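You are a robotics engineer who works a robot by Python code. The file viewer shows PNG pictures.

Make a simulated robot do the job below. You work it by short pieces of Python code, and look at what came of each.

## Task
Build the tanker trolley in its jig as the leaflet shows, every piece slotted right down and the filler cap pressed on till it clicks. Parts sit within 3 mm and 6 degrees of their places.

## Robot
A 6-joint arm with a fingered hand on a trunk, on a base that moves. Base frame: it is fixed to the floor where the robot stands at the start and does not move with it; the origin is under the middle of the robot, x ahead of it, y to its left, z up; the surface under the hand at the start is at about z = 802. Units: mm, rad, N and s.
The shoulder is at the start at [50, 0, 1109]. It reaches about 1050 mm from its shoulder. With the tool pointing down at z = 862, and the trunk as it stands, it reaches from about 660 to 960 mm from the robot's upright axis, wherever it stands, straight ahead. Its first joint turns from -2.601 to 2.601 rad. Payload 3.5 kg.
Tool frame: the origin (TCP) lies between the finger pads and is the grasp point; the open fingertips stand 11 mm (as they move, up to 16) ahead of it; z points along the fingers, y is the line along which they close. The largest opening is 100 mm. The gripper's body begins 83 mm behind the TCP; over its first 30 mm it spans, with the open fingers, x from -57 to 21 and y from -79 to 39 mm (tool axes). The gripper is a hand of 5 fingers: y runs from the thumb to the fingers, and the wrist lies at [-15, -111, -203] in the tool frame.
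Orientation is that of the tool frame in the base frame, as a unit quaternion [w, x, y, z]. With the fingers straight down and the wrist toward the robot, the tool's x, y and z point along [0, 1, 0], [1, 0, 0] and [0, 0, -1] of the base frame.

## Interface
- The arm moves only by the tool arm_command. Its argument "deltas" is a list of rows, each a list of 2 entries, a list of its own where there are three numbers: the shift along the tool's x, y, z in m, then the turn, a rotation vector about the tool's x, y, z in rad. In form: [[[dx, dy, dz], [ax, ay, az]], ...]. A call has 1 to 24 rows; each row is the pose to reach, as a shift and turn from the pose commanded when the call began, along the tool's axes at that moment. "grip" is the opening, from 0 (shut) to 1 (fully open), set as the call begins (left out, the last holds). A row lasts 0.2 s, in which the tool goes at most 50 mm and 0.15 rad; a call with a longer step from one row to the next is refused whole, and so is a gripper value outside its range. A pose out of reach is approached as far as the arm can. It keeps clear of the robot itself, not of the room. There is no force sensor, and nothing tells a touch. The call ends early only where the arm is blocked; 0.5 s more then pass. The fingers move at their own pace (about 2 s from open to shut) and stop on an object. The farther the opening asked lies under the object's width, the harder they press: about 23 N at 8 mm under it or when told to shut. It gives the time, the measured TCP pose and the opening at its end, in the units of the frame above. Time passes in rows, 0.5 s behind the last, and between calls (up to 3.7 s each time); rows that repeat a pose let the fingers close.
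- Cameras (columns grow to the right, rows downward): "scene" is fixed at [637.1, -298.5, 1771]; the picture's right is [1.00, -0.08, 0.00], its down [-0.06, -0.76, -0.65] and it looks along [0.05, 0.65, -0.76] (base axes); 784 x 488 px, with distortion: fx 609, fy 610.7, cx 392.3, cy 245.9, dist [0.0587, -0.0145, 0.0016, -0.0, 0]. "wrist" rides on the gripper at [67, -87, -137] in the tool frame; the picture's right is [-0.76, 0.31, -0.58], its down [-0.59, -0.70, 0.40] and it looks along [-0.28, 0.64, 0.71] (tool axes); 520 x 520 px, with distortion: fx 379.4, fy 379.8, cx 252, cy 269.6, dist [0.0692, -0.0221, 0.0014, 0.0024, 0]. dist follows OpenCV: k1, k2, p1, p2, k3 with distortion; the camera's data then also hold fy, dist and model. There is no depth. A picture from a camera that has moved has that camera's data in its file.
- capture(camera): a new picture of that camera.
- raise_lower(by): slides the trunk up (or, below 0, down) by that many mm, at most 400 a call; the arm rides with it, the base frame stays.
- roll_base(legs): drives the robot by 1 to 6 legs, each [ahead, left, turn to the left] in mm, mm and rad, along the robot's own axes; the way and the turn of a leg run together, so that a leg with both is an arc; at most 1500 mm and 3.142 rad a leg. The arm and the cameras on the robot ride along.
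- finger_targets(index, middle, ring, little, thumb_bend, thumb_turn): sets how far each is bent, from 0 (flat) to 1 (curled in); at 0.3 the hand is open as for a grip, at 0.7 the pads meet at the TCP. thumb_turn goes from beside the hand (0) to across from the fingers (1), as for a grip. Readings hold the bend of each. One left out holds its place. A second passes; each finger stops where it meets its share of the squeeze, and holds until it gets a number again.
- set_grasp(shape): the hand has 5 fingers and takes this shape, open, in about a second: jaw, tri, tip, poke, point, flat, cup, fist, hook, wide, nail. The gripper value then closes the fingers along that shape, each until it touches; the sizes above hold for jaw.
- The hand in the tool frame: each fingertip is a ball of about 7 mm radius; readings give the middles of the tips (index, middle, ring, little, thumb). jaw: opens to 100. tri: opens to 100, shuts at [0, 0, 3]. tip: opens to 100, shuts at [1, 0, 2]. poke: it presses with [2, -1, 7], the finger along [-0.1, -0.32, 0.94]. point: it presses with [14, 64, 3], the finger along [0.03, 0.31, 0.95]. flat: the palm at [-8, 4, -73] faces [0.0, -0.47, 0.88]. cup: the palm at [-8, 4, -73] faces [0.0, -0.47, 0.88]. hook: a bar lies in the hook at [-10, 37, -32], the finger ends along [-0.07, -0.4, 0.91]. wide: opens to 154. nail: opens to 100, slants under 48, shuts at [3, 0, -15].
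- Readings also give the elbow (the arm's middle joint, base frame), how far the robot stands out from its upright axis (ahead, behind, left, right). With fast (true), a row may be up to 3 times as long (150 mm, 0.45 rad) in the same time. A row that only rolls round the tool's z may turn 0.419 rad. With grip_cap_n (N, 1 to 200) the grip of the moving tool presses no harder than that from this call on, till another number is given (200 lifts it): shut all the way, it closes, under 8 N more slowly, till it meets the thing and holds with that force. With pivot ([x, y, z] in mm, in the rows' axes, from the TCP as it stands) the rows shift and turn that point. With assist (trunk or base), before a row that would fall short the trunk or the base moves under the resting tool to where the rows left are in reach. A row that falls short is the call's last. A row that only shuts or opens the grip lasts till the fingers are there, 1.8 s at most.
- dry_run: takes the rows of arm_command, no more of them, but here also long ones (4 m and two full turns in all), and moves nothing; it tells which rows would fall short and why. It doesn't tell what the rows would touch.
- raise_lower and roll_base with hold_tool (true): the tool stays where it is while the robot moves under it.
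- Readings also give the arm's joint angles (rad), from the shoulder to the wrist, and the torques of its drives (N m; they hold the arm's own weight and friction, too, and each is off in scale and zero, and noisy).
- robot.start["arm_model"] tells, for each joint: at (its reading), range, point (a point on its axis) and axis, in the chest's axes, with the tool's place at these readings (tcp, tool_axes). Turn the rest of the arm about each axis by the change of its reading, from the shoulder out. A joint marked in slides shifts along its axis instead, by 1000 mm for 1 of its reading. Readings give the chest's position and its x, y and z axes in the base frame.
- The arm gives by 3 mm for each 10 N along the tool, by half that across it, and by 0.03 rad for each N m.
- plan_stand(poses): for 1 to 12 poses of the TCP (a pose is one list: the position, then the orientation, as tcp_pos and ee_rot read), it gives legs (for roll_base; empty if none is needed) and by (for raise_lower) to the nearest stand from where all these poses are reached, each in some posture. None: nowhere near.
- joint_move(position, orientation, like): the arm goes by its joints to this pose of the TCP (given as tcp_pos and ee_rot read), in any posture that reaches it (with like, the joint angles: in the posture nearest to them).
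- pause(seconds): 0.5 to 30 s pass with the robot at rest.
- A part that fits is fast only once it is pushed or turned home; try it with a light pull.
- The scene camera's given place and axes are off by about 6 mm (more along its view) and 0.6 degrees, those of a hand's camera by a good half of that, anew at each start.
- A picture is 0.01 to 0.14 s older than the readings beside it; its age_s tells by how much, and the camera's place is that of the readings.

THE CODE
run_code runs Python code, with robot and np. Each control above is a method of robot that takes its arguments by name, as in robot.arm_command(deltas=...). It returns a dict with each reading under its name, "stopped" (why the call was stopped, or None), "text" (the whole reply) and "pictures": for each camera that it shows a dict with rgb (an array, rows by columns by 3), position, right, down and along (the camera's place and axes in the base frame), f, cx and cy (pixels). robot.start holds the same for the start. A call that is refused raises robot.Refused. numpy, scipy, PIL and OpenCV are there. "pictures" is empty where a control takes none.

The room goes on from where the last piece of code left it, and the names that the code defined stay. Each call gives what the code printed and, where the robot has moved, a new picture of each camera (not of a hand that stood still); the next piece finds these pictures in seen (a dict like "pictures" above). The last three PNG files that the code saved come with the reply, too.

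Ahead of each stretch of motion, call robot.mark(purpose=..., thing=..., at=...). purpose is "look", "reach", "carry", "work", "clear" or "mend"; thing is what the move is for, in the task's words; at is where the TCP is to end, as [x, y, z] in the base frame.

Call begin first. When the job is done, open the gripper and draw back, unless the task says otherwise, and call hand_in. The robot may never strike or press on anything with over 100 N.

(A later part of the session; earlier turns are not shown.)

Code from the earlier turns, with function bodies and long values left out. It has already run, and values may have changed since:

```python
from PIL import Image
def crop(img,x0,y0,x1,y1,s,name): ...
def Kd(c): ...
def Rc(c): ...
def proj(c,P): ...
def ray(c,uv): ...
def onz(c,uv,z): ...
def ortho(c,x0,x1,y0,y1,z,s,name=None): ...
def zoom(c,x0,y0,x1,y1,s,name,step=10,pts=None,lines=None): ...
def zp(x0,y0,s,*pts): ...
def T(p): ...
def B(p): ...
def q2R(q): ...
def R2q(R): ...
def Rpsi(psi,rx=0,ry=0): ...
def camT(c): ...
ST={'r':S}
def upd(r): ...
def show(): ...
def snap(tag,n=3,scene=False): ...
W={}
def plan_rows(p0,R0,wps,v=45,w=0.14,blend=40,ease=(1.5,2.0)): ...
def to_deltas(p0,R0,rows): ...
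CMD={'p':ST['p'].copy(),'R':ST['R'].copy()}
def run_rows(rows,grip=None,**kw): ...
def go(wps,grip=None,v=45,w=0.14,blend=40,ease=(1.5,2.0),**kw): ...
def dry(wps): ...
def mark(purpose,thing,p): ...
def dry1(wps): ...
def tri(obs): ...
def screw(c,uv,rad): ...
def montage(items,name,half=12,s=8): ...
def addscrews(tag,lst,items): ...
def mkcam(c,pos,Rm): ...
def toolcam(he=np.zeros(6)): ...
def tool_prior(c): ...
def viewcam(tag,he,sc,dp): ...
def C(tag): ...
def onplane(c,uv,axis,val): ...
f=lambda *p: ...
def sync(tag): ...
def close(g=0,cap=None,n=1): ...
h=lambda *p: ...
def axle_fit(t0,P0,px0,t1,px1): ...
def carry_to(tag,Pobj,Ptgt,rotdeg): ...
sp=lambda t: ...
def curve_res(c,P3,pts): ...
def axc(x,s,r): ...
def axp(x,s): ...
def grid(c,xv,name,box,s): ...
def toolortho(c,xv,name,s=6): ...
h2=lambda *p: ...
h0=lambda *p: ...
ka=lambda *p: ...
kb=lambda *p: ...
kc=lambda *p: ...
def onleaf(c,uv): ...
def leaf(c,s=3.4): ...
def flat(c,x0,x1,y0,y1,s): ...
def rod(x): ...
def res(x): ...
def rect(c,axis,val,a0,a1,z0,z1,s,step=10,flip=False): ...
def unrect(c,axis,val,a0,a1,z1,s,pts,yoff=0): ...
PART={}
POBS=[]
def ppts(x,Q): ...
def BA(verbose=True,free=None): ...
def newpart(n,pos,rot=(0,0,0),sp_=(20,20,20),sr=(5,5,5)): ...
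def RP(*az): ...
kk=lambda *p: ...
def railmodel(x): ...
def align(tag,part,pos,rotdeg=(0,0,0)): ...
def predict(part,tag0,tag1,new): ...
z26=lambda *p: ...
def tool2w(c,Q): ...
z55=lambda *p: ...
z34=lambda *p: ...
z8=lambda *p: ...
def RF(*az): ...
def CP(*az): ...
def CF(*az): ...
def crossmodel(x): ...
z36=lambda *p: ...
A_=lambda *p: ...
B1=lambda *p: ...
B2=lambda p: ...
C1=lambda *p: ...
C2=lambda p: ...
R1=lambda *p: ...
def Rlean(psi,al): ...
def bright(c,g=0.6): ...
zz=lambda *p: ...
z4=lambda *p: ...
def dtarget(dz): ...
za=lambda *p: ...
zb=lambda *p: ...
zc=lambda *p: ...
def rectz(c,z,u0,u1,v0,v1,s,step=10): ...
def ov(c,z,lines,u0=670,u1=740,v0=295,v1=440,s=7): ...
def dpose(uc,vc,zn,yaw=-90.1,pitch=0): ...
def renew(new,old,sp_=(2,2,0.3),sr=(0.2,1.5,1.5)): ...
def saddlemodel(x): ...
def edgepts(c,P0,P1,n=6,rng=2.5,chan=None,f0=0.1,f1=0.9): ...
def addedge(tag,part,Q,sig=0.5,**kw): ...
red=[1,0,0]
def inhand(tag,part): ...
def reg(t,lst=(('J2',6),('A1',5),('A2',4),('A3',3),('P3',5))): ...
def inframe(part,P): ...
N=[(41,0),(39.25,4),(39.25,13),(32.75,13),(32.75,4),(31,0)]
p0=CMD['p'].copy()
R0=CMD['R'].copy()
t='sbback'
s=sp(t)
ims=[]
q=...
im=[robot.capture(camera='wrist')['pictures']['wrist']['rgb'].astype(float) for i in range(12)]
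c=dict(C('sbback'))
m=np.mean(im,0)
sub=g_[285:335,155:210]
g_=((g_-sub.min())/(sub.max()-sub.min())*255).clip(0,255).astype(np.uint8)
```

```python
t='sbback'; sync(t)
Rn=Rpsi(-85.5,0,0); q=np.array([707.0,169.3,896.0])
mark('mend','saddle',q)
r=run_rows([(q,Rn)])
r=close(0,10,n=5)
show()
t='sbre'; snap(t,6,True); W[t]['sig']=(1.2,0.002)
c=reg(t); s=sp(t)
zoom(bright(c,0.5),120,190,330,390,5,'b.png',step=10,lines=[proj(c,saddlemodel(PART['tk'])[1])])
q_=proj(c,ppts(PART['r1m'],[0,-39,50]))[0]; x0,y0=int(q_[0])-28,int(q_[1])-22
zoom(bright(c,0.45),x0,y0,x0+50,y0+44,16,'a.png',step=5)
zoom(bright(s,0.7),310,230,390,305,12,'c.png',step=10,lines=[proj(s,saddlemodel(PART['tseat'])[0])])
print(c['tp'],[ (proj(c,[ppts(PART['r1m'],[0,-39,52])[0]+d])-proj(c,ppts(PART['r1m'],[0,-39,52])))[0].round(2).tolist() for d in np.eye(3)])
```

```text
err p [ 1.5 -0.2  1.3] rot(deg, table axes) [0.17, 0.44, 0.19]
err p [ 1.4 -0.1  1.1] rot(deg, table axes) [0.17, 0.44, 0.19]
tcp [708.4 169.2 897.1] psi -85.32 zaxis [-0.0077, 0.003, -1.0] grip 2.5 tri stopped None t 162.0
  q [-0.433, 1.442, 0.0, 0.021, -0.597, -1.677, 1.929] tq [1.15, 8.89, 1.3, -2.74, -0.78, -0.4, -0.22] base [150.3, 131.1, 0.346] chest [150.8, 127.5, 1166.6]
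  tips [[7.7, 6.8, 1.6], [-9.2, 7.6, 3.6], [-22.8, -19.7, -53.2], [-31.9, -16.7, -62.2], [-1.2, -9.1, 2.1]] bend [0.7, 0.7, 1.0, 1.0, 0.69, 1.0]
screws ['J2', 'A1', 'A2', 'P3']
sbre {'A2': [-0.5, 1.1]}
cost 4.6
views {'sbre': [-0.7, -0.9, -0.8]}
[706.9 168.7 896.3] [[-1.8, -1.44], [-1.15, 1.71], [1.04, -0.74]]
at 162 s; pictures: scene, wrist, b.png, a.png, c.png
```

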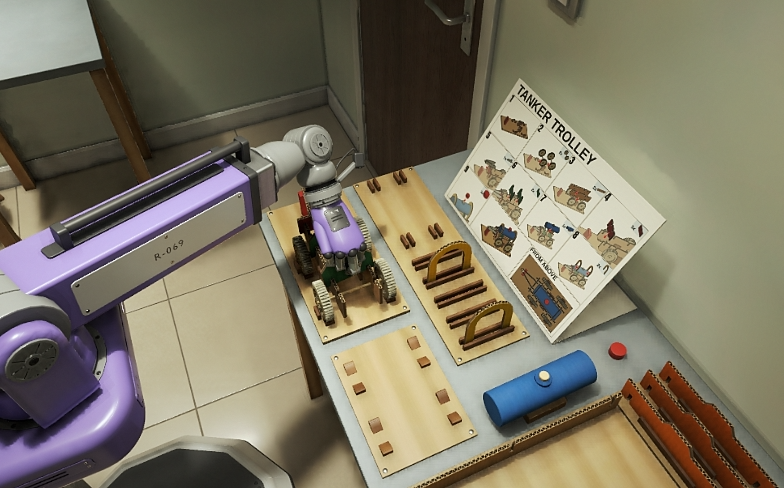

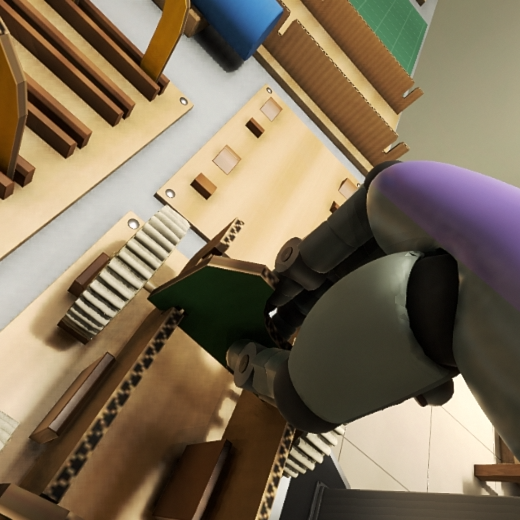

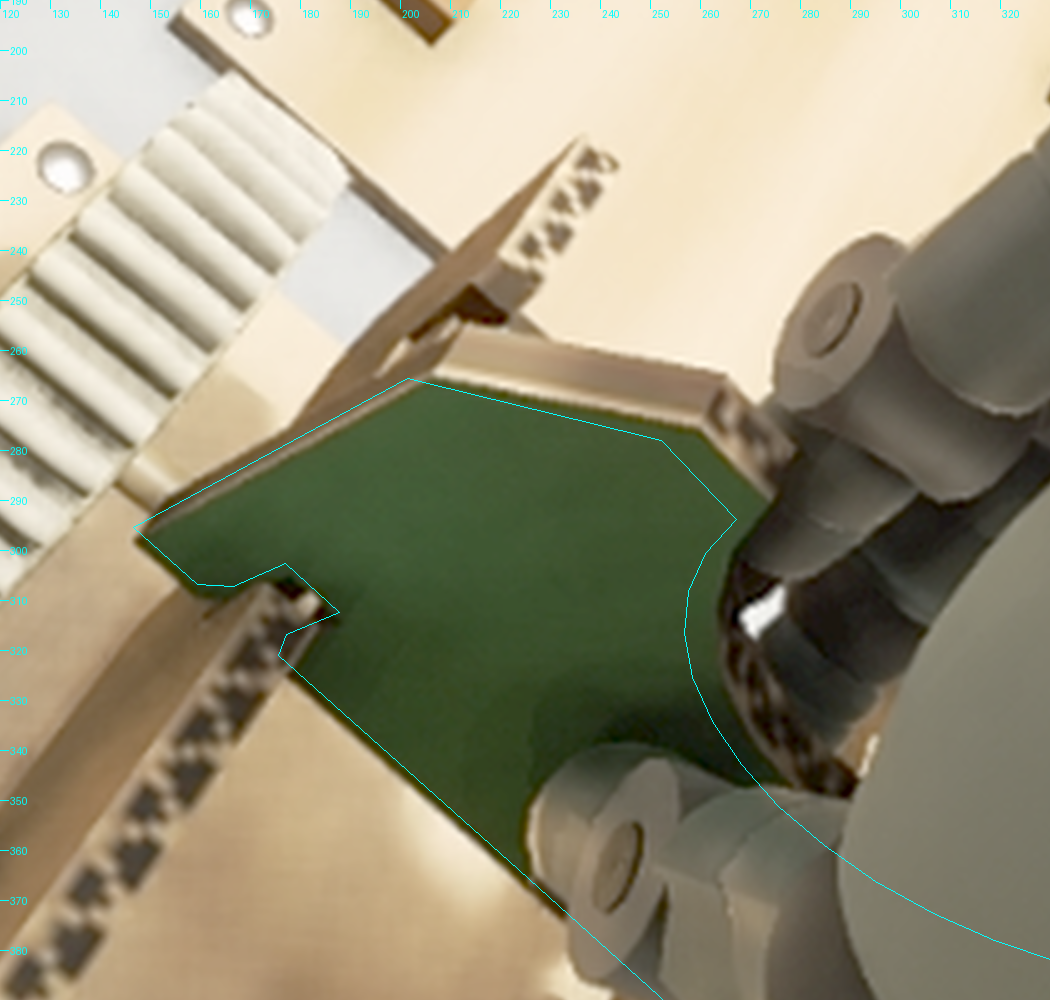

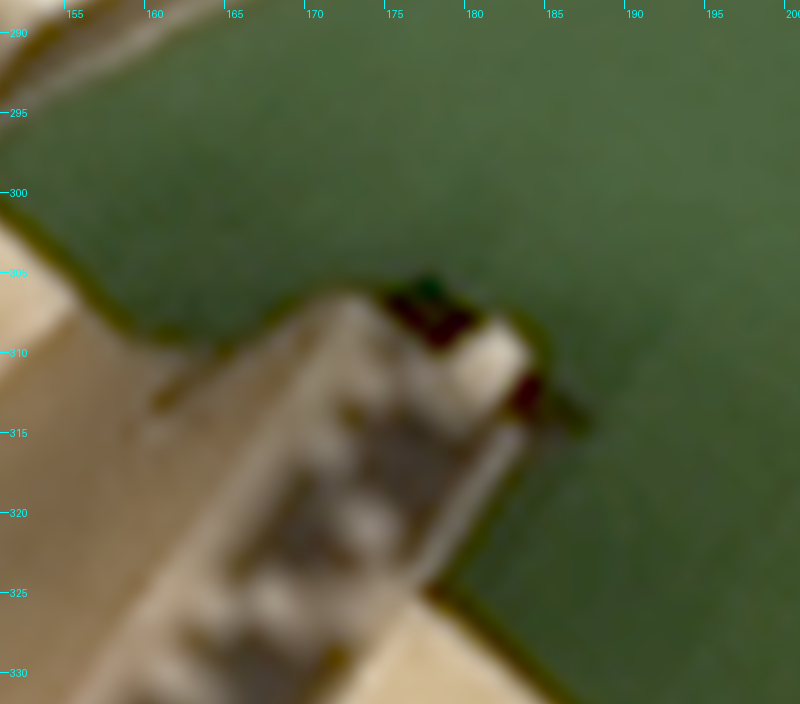

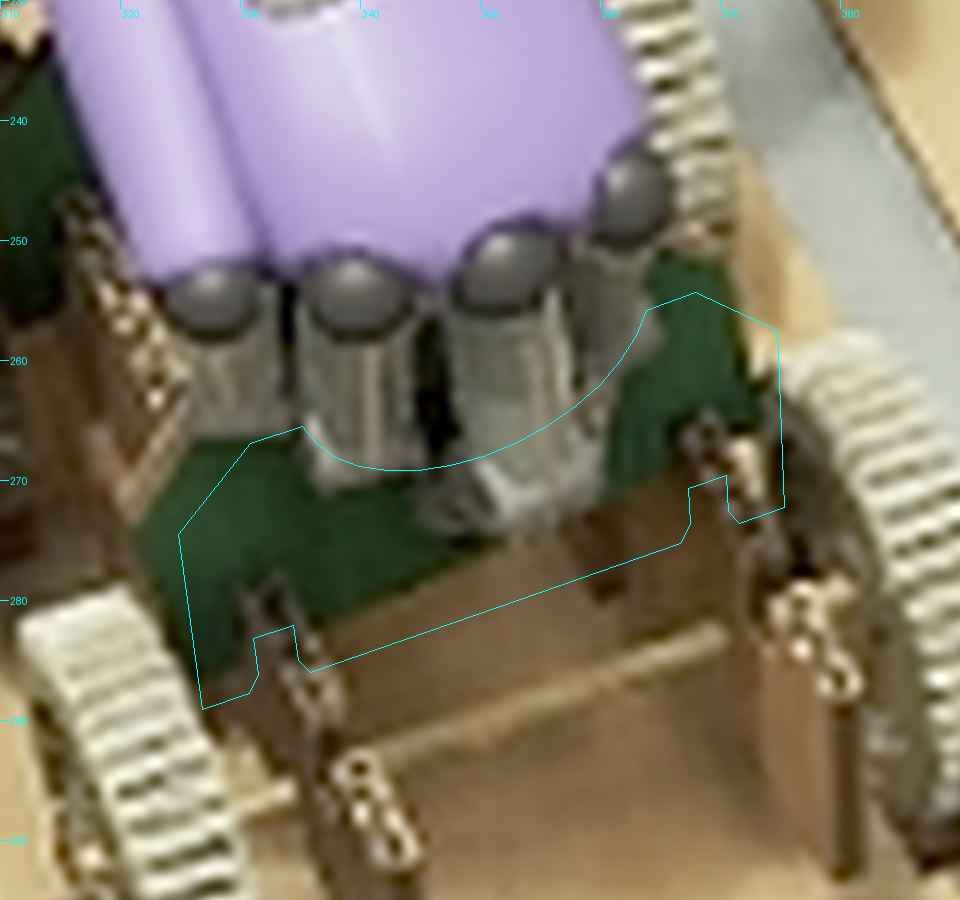

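```python
newpart('tl',PART['tk'][:3],np.degrees(PART['tk'][3:]),sp_=(3,3,3),sr=(5,5,4))
POBS.append((t,'tl',np.vstack([CF((48.7,0),(48.7,43.9),(35.8,59.2),(27.6,59.2),(41,0),(39.25,12.4),(32.75,12.4)),CP((48.7,43.9),(35.8,59.2))]),
  np.array([(146.2,297.5),(205.5,264.8),(260,275.8),(274.7,290.3),(159,309),(177.8,305.2),(188.3,314.8),(212.3,254),(265.3,264.3)]),0.7))
POBS.append((t,'tl',CF((-30,0),(30,0)),np.array([(179,326),(200,344.6),(224,365.7)]),0.5,'line'))
BA(free=['tl'],verbose=False)
addedge('S:'+t,'tl',CP((-29,0),(26,0)),chan=red,sig=0.4,n=5,rng=1.2)
renew('r1n','r1m',sr=(0.2,4,1.5))
POBS.append((t,'r1n',np.vstack([RF((-105,52),(-83,52),(-37,52),(-74.75,35)),RP((-105,52),(-83,52),(-37,52))]),np.array([(236.7,216.5),(220,242),(173,306.5),(195.7,263.5),(244,222.5),(228.7,247.5),(184,314.7)]),0.8))
BA(free=[t,'tl','r1n']); c=C(t)
for k in ('r2l','r1n'): print(k,ppts(PART[k],[[0,-42,52],[0,-42,35],[0,42,35]]))
print(ppts(PART['tl'],[[-36,0,0],[36,0,0],[-36,0,13],[36,0,13]]),c['tp'],inhand(t,'tl'))
```

```text
S:sbre [[-29.0, -3.0, 0.0], [26.0, -3.0, 0.0]] [ 1.1  1.1 -0.1  0.  -0.6]
S:sbre tl [0.7, 0.8, -0.4, -0.3, -0.8]
sbre {'A2': [-0.4, 1.1]}
sbre tl [-0.6, 0.4, 0.8, -0.6, -0.2, -0.7, 0.6, 0.6, 0.0, 0.3, -0.4, -0.7, 0.3, -0.5, 0.0, 0.7, -0.6, 0.6]
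sbre tl [0.3, -0.1, -0.4]
sbre r1n [0.5, -0.3, 0.1, -1.1, 1.1, 0.3, -0.0, 0.7, 0.1, 0.3, -1.2, 0.3, -0.6, -0.3]
cost 20.2
views {'sbre': [-0.8, -1.0, -1.0]}
tl [704.8 172.9 872.3] [1.27, -7.33, 1.45] sd [0.4 0.4 0.5] [0.39, 0.31, 0.44]
r1n [741.4 213.  833.9] [0.32, -2.15, -0.12] sd [1.2 0.5 0.3] [0.18, 1.27, 0.34]
r2l [[669.7 170.8 886.4]
 [669.8 170.7 869.4]
 [670.2 254.7 868.9]]
r1n [[739.4 170.7 885.6]
 [740.  170.8 868.6]
 [740.2 254.8 869.1]]
[[669.1 172.1 867.7]
 [740.5 173.8 876.9]
 [667.5 171.8 880.6]
 [738.9 173.5 889.8]] [706.9 168.6 896.1] (array([-1.6, -4.3, 23.9]), array([ 0.7, -7.8, -3.1]))
at 162 s; pictures: none, as the robot has not moved
```

```python
ims=[robot.capture(camera='scene')['pictures']['scene']['rgb'].astype(float) for i in range(12)]
s2=dict(s); s2['rgb']=np.mean(ims,0).round().astype(np.uint8)
x2=PART['tl'].copy(); rd=(ppts(x2,[36,0,13])[0]-c['position']); rd/=-rd[2]; x2[:3]+=3.5*rd; print(rd,ppts(x2,[[-36,0,0],[36,0,0],[-36,0,13],[36,0,13]]))
a=zoom(bright(s2,0.55),315,245,380,292,15,None,step=10,lines=[proj(s,saddlemodel(PART['tl'])[0])])
b=zoom(bright(s2,0.55),315,245,380,292,15,None,step=10,lines=[proj(s,saddlemodel(x2)[0])])
a.save('a.png'); b.save('b.png'); zoom(bright(s2,0.55),315,245,380,292,15,'c.png',step=10)
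```

```text
[-0.2 -0.6 -1. ] [[668.4 169.9 864.2]
 [739.8 171.6 873.4]
 [666.8 169.6 877.1]
 [738.2 171.3 886.3]]
at 162 s; pictures: a.png, b.png, c.png
```

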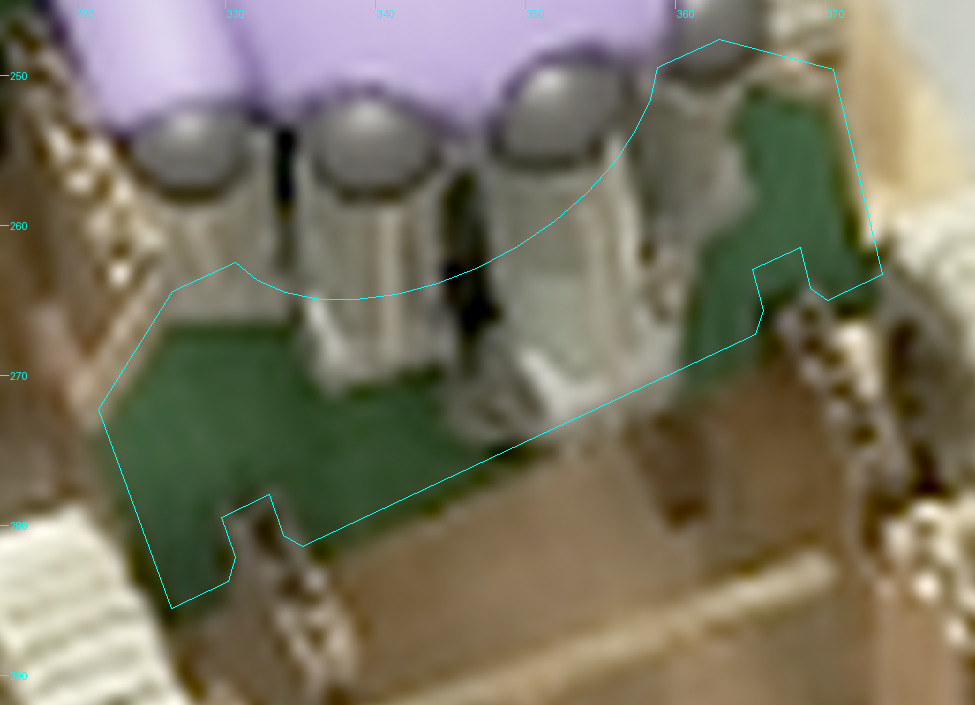

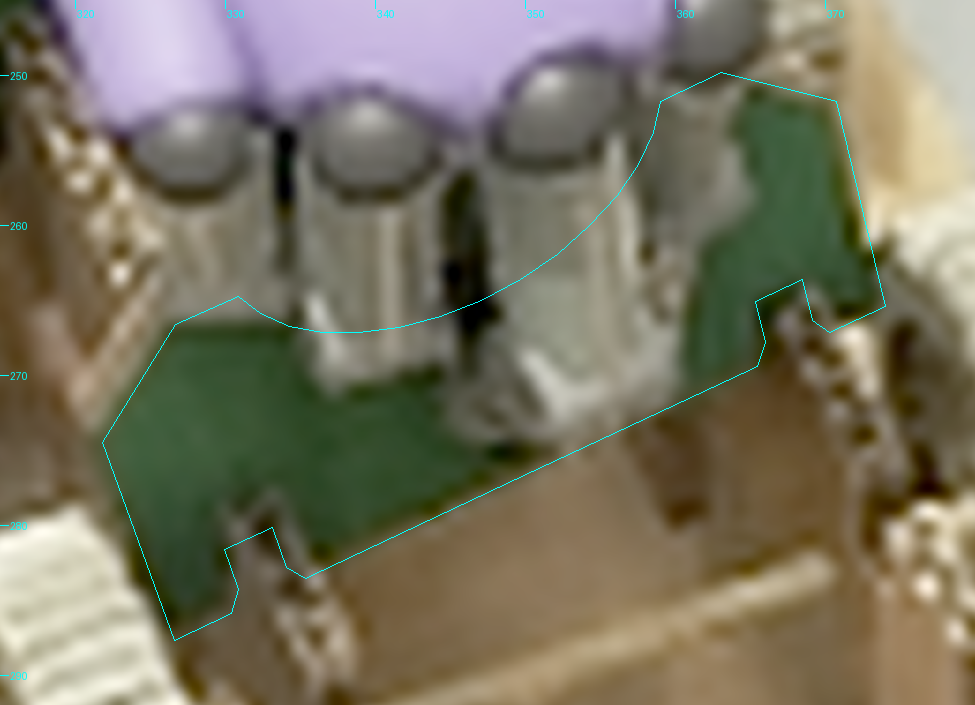

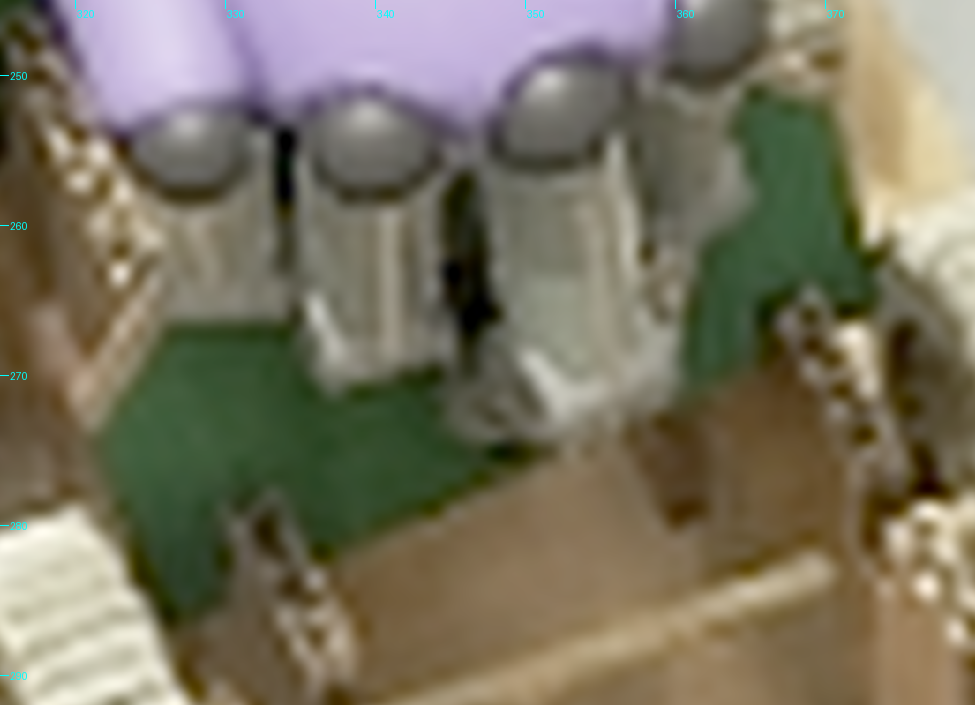

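```python
off=ST['p']-C(t)['tp']
sync(t)
x=PART['tl'].copy(); x[:3]+=2.4*rd
piv=ppts(x,[-36,0,4])[0]; print(piv)
rows=[]
for a in (2,4.5,7.3):
    p,R=carry_to(t,piv,piv+[0.3*a/7.3,0,0],(-1.0*a/7.3,a,0)); rows.append((p,R))
print(rows[-1][0])
mark('carry','saddle',p-[0,0,10])
r=run_rows(rows)
ez=(ST['p']-off-CMD['p'])[2]; print('z lag',ez); show()
t0=t; t='sblev'; snap(t,6,True); W[t]['sig']=(1.2,0.002)
c=reg(t); s=sp(t); newpart('tl2',x[:3],np.degrees(x[3:])); predict('tl2',t0,t,'tm'); print(PART['tm'][:3],np.degrees(PART['tm'][3:]))
zoom(bright(c,0.5),120,190,330,390,5,'b.png',step=10,lines=[proj(c,saddlemodel(PART['tm'])[1])])
zoom(bright(s,0.6),310,240,390,305,12,'c.png',step=10,lines=[proj(s,saddlemodel(PART['tm'])[0])])
```

```text
[668.1 170.5 869.3]
[710.3 169.  891. ]
err p [0.8 0.6 1.2] rot(deg, table axes) [-0.49, -0.26, 0.02]
z lag 0.21342153924990725
tcp [711.1 169.7 892.2] psi -85.45 zaxis [-0.1297, -0.0209, -0.9913] grip 2.5 tri stopped None t 163.0
  q [-0.419, 1.435, 0.0, 0.049, -0.581, -1.765, 1.852] tq [0.76, 8.94, 1.09, -2.95, -0.78, -0.55, -0.23] base [150.3, 131.1, 0.346] chest [150.9, 127.6, 1166.6]
  tips [[7.7, 6.8, 1.6], [-9.2, 7.6, 3.6], [-23.2, -19.8, -54.4], [-31.3, -16.8, -62.7], [-1.2, -9.1, 2.1]] bend [0.7, 0.7, 1.0, 1.0, 0.69, 1.0]
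screws ['J2', 'A1', 'A2', 'A3', 'P3']
cost 4.9
views {'sblev': [-0.7, -0.9, -0.9]}
[704.3 171.6 865.1] [ 0.1 -0.3  1.3]
at 163 s; pictures: scene, wrist, b.png, c.png
```

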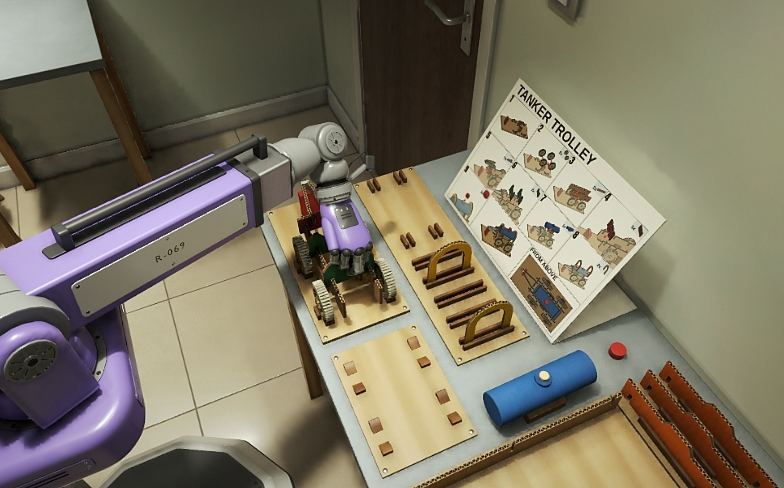

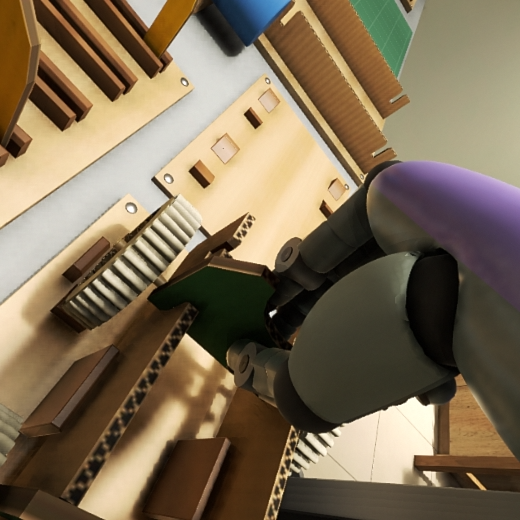

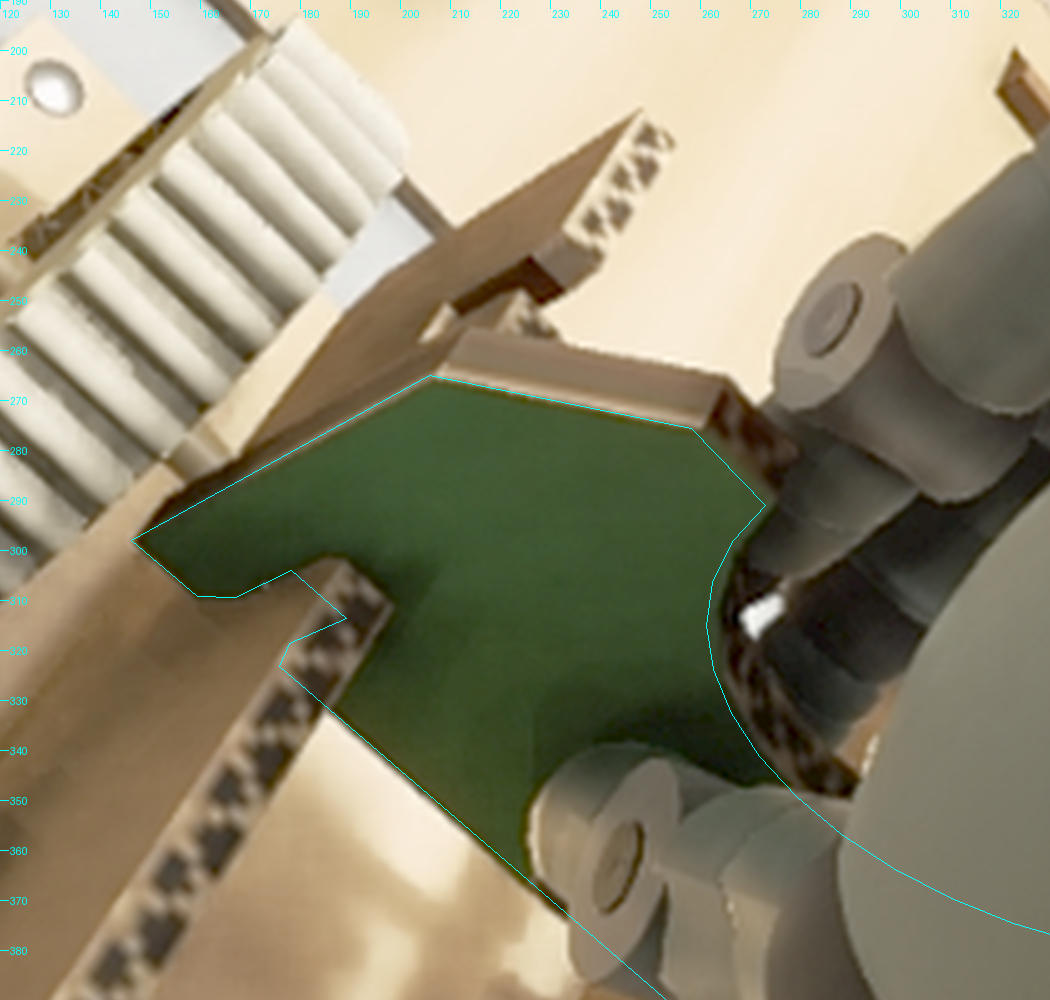

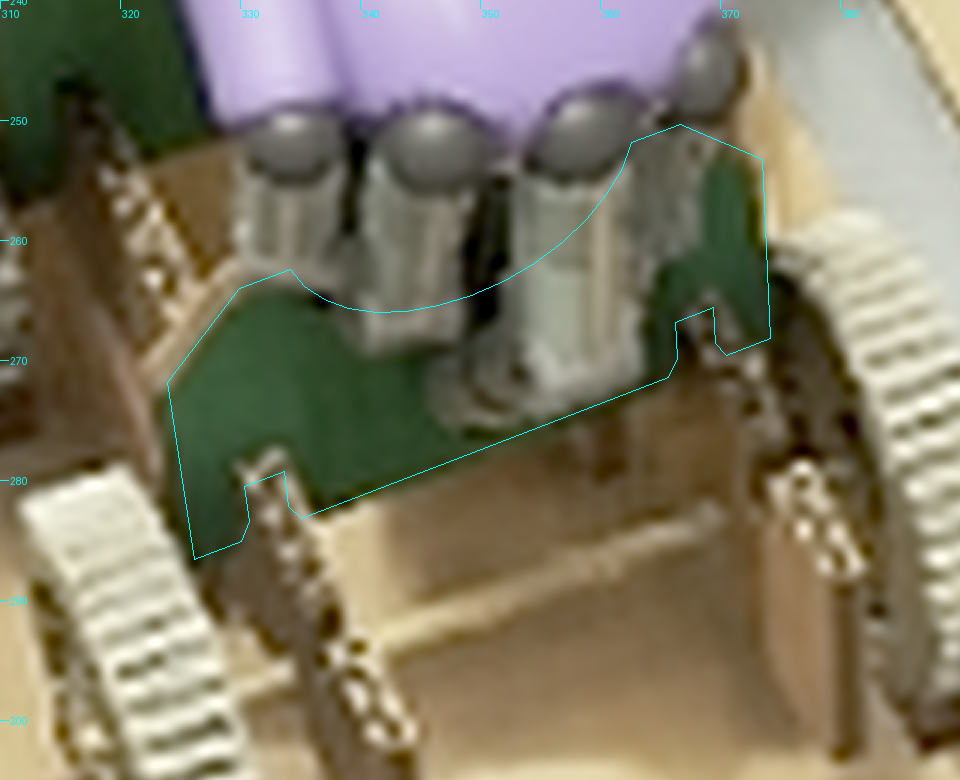

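```python
p=CMD['p'].copy(); R=CMD['R'].copy()
r=run_rows([(p+[0.4,-0.2,-3],R),(p+[0.4,-0.3,-6],R),(p+[0.4,-0.3,-8.5],R),(p+[0.4,-0.3,-10.3],R)])
ez=(ST['p']-off-CMD['p'])[2]; print('z lag',ez); show()
t0=t; t='sbin3'; snap(t,6,True); W[t]['sig']=(1.2,0.002)
c=reg(t); s=sp(t); predict('tm',t0,t,'tn'); print(PART['tn'][:3],np.degrees(PART['tn'][3:]))
zoom(bright(c,0.5),120,190,330,390,5,'b.png',step=10,lines=[proj(c,saddlemodel(PART['tn'])[1])])
zoom(bright(s,0.6),310,240,390,305,12,'c.png',step=10,lines=[proj(s,saddlemodel(PART['tseat'])[0])])
```

```text
err p [0.5 1.  2.7] rot(deg, table axes) [-0.51, -0.38, -0.0]
z lag 1.7134215392497936
tcp [711.2 169.7 883.4] psi -85.47 zaxis [-0.1276, -0.0211, -0.9916] grip 3.1 tri stopped None t 164.0
  q [-0.421, 1.419, 0.0, 0.051, -0.581, -1.751, 1.862] tq [0.87, 7.99, 0.95, -2.45, -0.28, -0.15, -0.23] base [150.3, 131.1, 0.346] chest [150.6, 127.4, 1166.7]
  tips [[7.7, 6.8, 1.6], [-9.2, 7.6, 3.6], [-23.2, -19.8, -54.4], [-31.3, -16.8, -62.7], [-1.2, -9.1, 2.1]] bend [0.7, 0.7, 1.0, 1.0, 0.68, 1.0]
screws ['J2', 'A1', 'A2', 'A3', 'P3']
sbin3 {'A2': [-1.0, 1.2]}
cost 5.6
views {'sbin3': [-0.3, -0.5, -0.6]}
[704.9 172.  856.9] [-0.1 -0.4  1.3]
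at 169 s; pictures: scene, wrist, b.png, c.png
```

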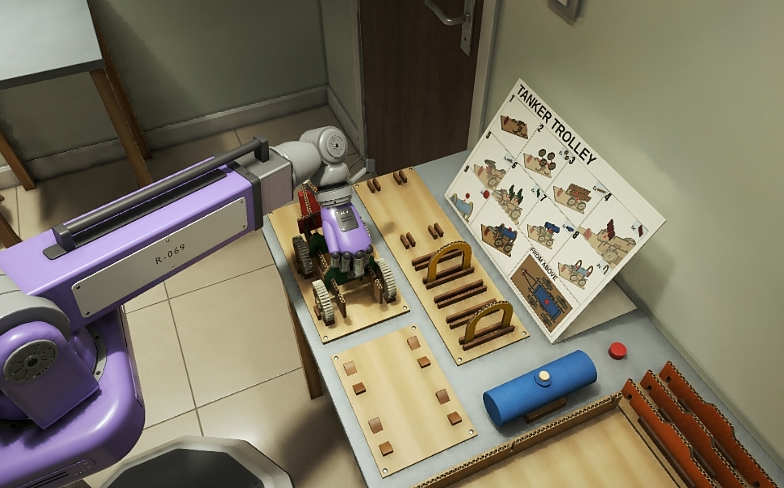

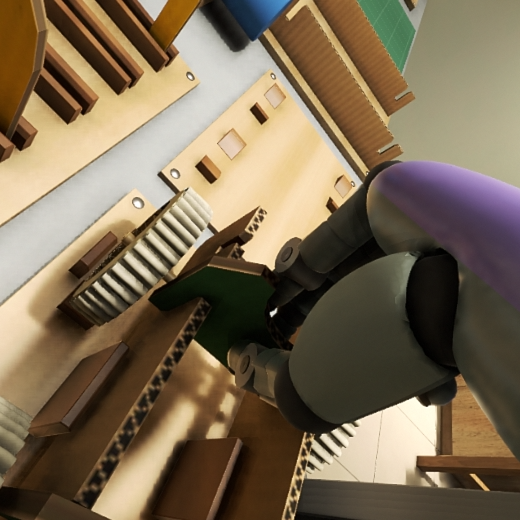

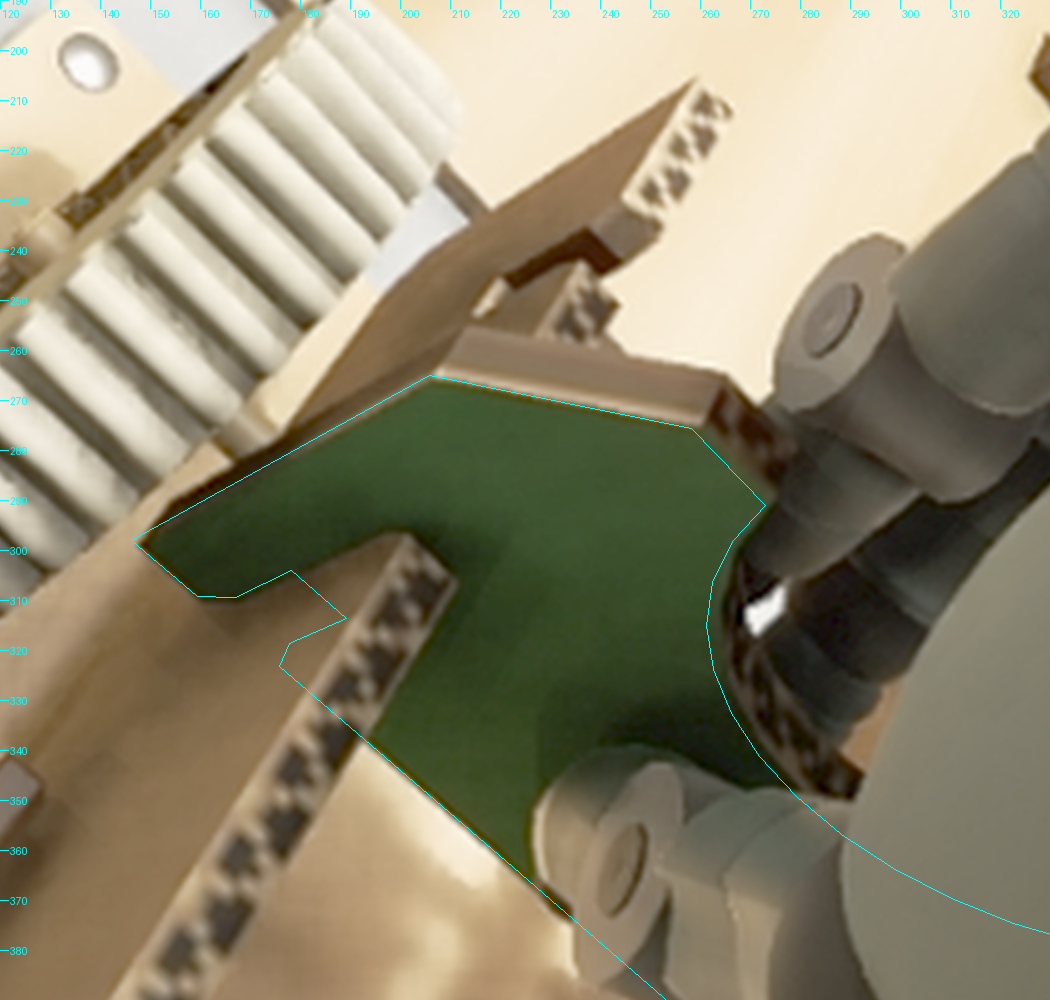

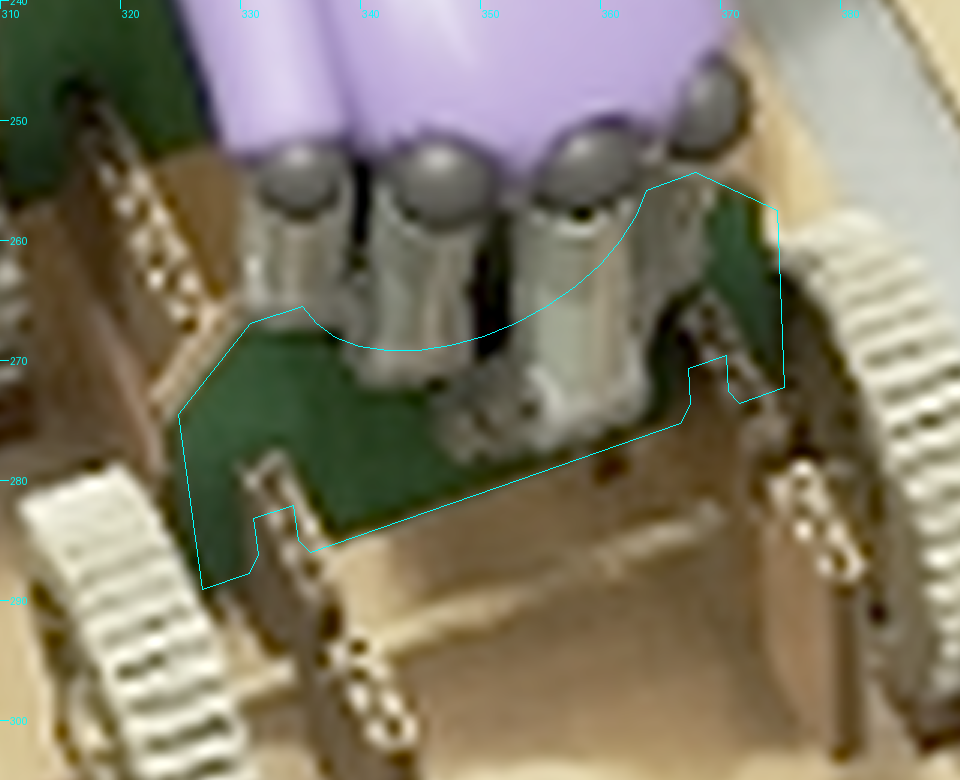

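```python
mark('clear','saddle',CMD['p']+[0,0,55])
r=close(0.14,n=2); show()
t='sbrel2'; snap(t,4,True); W[t]['sig']=(1.2,0.002); c=reg(t); s=sp(t)
zoom(bright(C('sbpre'),0.7),160,10,400,230,4.3,'a.png',step=10)
zoom(bright(C('sapre'),0.7),220,0,420,170,5,'b.png',step=10)
zoom(bright(s,0.8),470,325,650,445,6,'c.png',step=10)
```

```text
err p [1.4 1.7 0.9] rot(deg, table axes) [-0.51, -0.38, -0.0]
tcp [712.1 170.4 881.6] psi -85.47 zaxis [-0.1276, -0.0211, -0.9916] grip 13.9 tri stopped None t 171.1
  q [-0.421, 1.415, 0.0, 0.051, -0.579, -1.747, 1.862] tq [1.3, 9.17, 1.36, -3.39, -0.78, -0.53, -0.21] base [150.3, 131.1, 0.346] chest [150.8, 127.6, 1166.6]
  tips [[7.9, 13.0, 4.4], [-8.5, 14.4, 3.3], [-24.6, -17.5, -42.1], [-33.5, -16.5, -51.4], [0.1, -15.3, 2.4]] bend [0.65, 0.65, 0.94, 0.97, 0.64, 1.0]
screws ['J2', 'A1', 'A2', 'A3', 'P3']
sbrel2 {'A2': [-1.0, 1.0]}
cost 5.8
views {'sbrel2': [-1.2, -0.5, -0.9]}
at 171 s; pictures: scene, wrist, a.png, b.png, c.png
```

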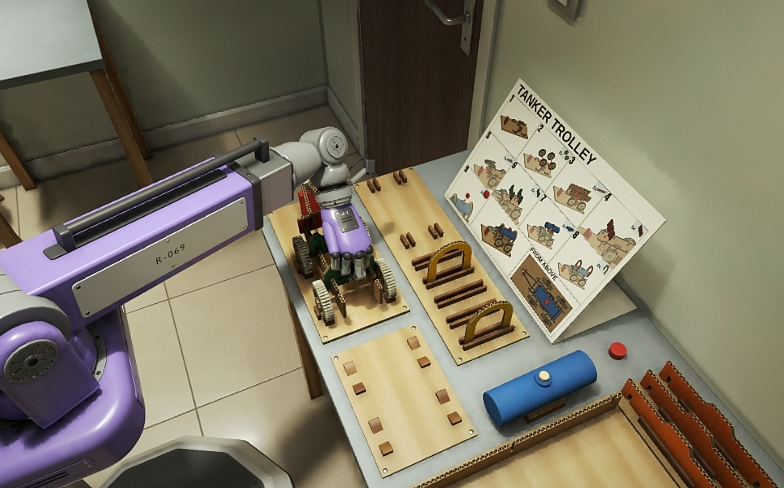

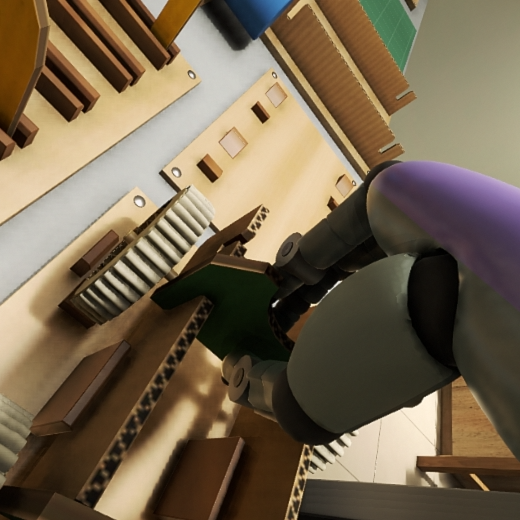

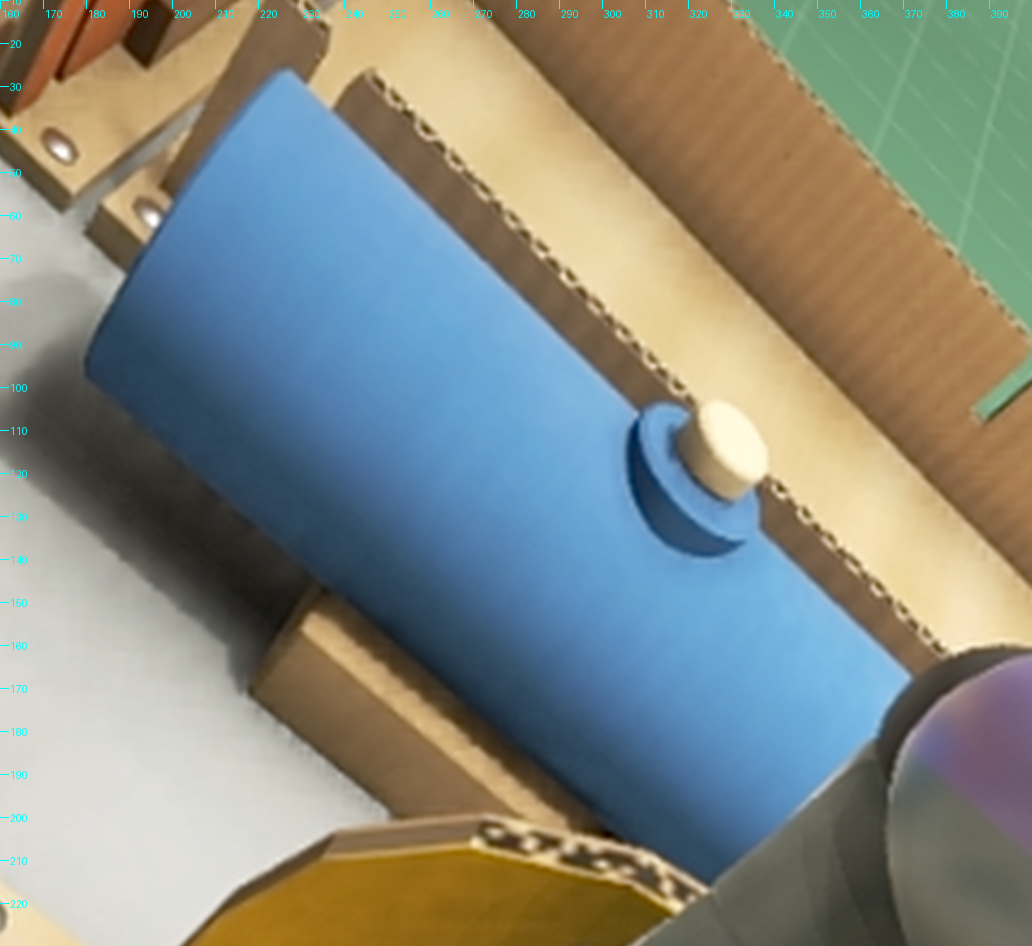

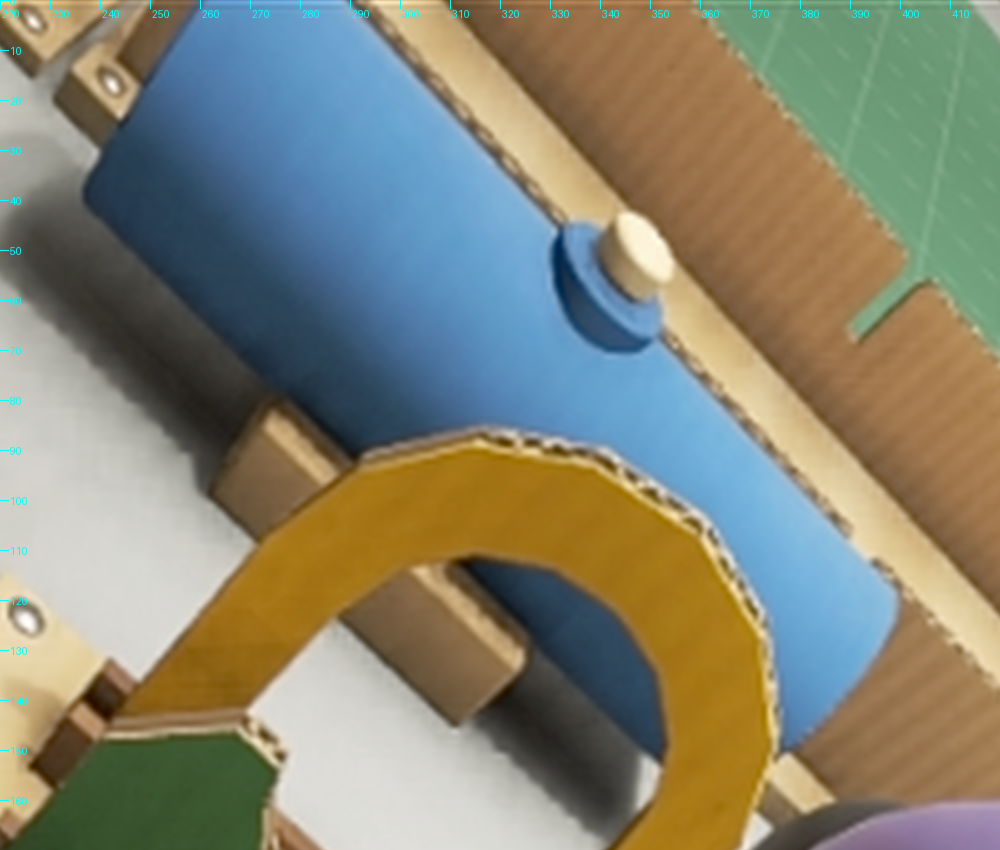

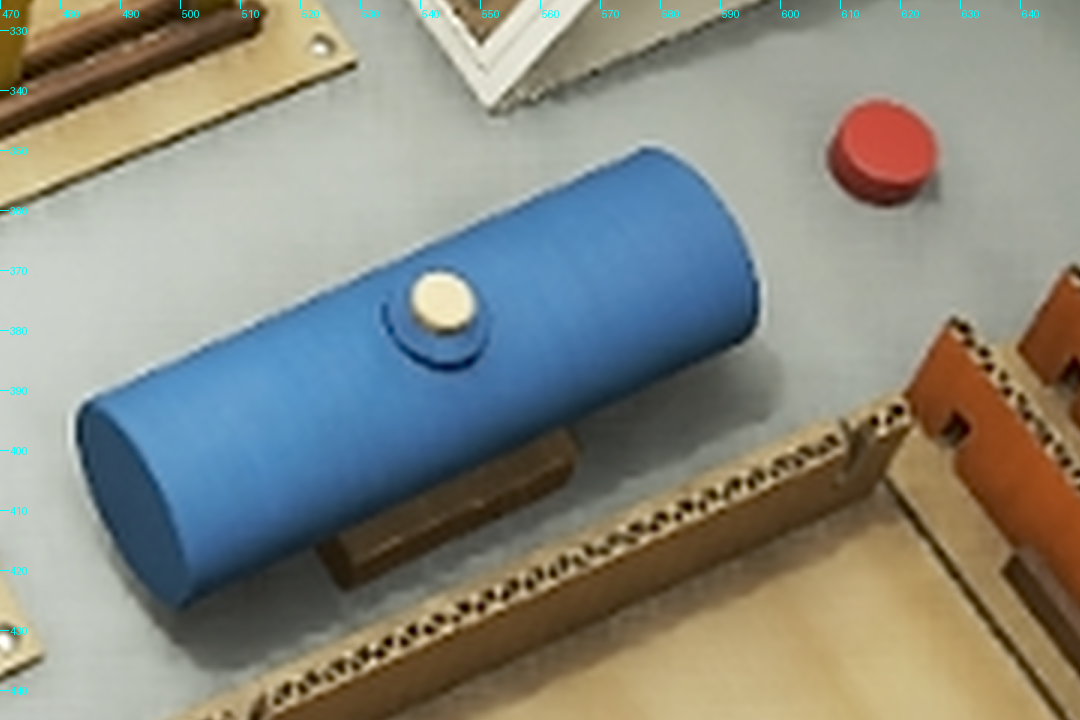

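```python
cs=sp('sbrel2'); ca=C('sapre'); cb=C('sbpre')
print('peg top',tri([(cs,(543.7,374.8)),(ca,(348.3,49.5)),(cb,(329.8,112.8))]))
print('keel far bottom',tri([(ca,(261.5,98.5)),(cb,(217.3,170.5))]),'top',tri([(ca,(272.5,84.5)),(cb,(230,155.5))]))
for z in (802,803.5):
    print(z,onz(ca,[(261.5,98.5),(311,145)],z),onz(cb,[(217.3,170.5)],z),onz(cs,[(527.7,423.3),(566,404)],z))
zoom(bright(C('sbover'),0.7),140,0,280,110,7,'a.png',step=10)
zoom(bright(C('sbgrip'),0.7),190,0,450,190,4,'b.png',step=10)
for k in ['s1','s2','a1pre','a2pre','a2grip','a2over','cpre','cgrip']:
    print(k,C(k)['position'].round(),proj(C(k),[[915,-157,880],[1090,-140,815]]).round())
```

```text
peg top (array([ 909.1, -156.5,  883.5]), [[-0.0, -0.0], [-0.2, 0.1], [0.3, -0.2]])
keel far bottom (array([ 945.6, -124.4,  802. ]), [[-0.1, -0.1], [0.2, 0.1]]) top (array([ 945.8, -123.9,  821.6]), [[-0.1, -0.0], [0.1, 0.1]])
802 [[ 945.5 -124.4  802. ]
 [ 872.  -125.6  802. ]] [[ 945.8 -124.3  802. ]] [[ 873.4 -188.9  802. ]
 [ 951.  -186.3  802. ]]
803.5 [[ 945.6 -121.6  803.5]
 [ 872.6 -122.9  803.5]] [[ 945.9 -122.5  803.5]] [[ 872.8 -189.4  803.5]
 [ 950.3 -186.8  803.5]]
s1 [ 751. -115. 1276.] [[115. 332.]
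 [156. 240.]]
s2 [ 672.  -64. 1171.] [[304. 470.]
 [355. 401.]]
a1pre [ 640.  -72. 1046.] [[465. 945.]
 [545. 887.]]
a2pre [ 681.  -48. 1060.] [[318. 233.]
 [300. 155.]]
a2grip [ 677.  -47. 1011.] [[366. 200.]
 [329. 129.]]
a2over [ 677.  218. 1048.] [[524. 395.]
 [444. 279.]]
cpre [ 829.   -6. 1012.] [[ 144444. -535500.]
 [    331.     802.]]
cgrip [828.  -2. 970.] [[-10897957.  66385327.]
 [       80.      -542.]]
at 171 s; pictures: a.png, b.png
```

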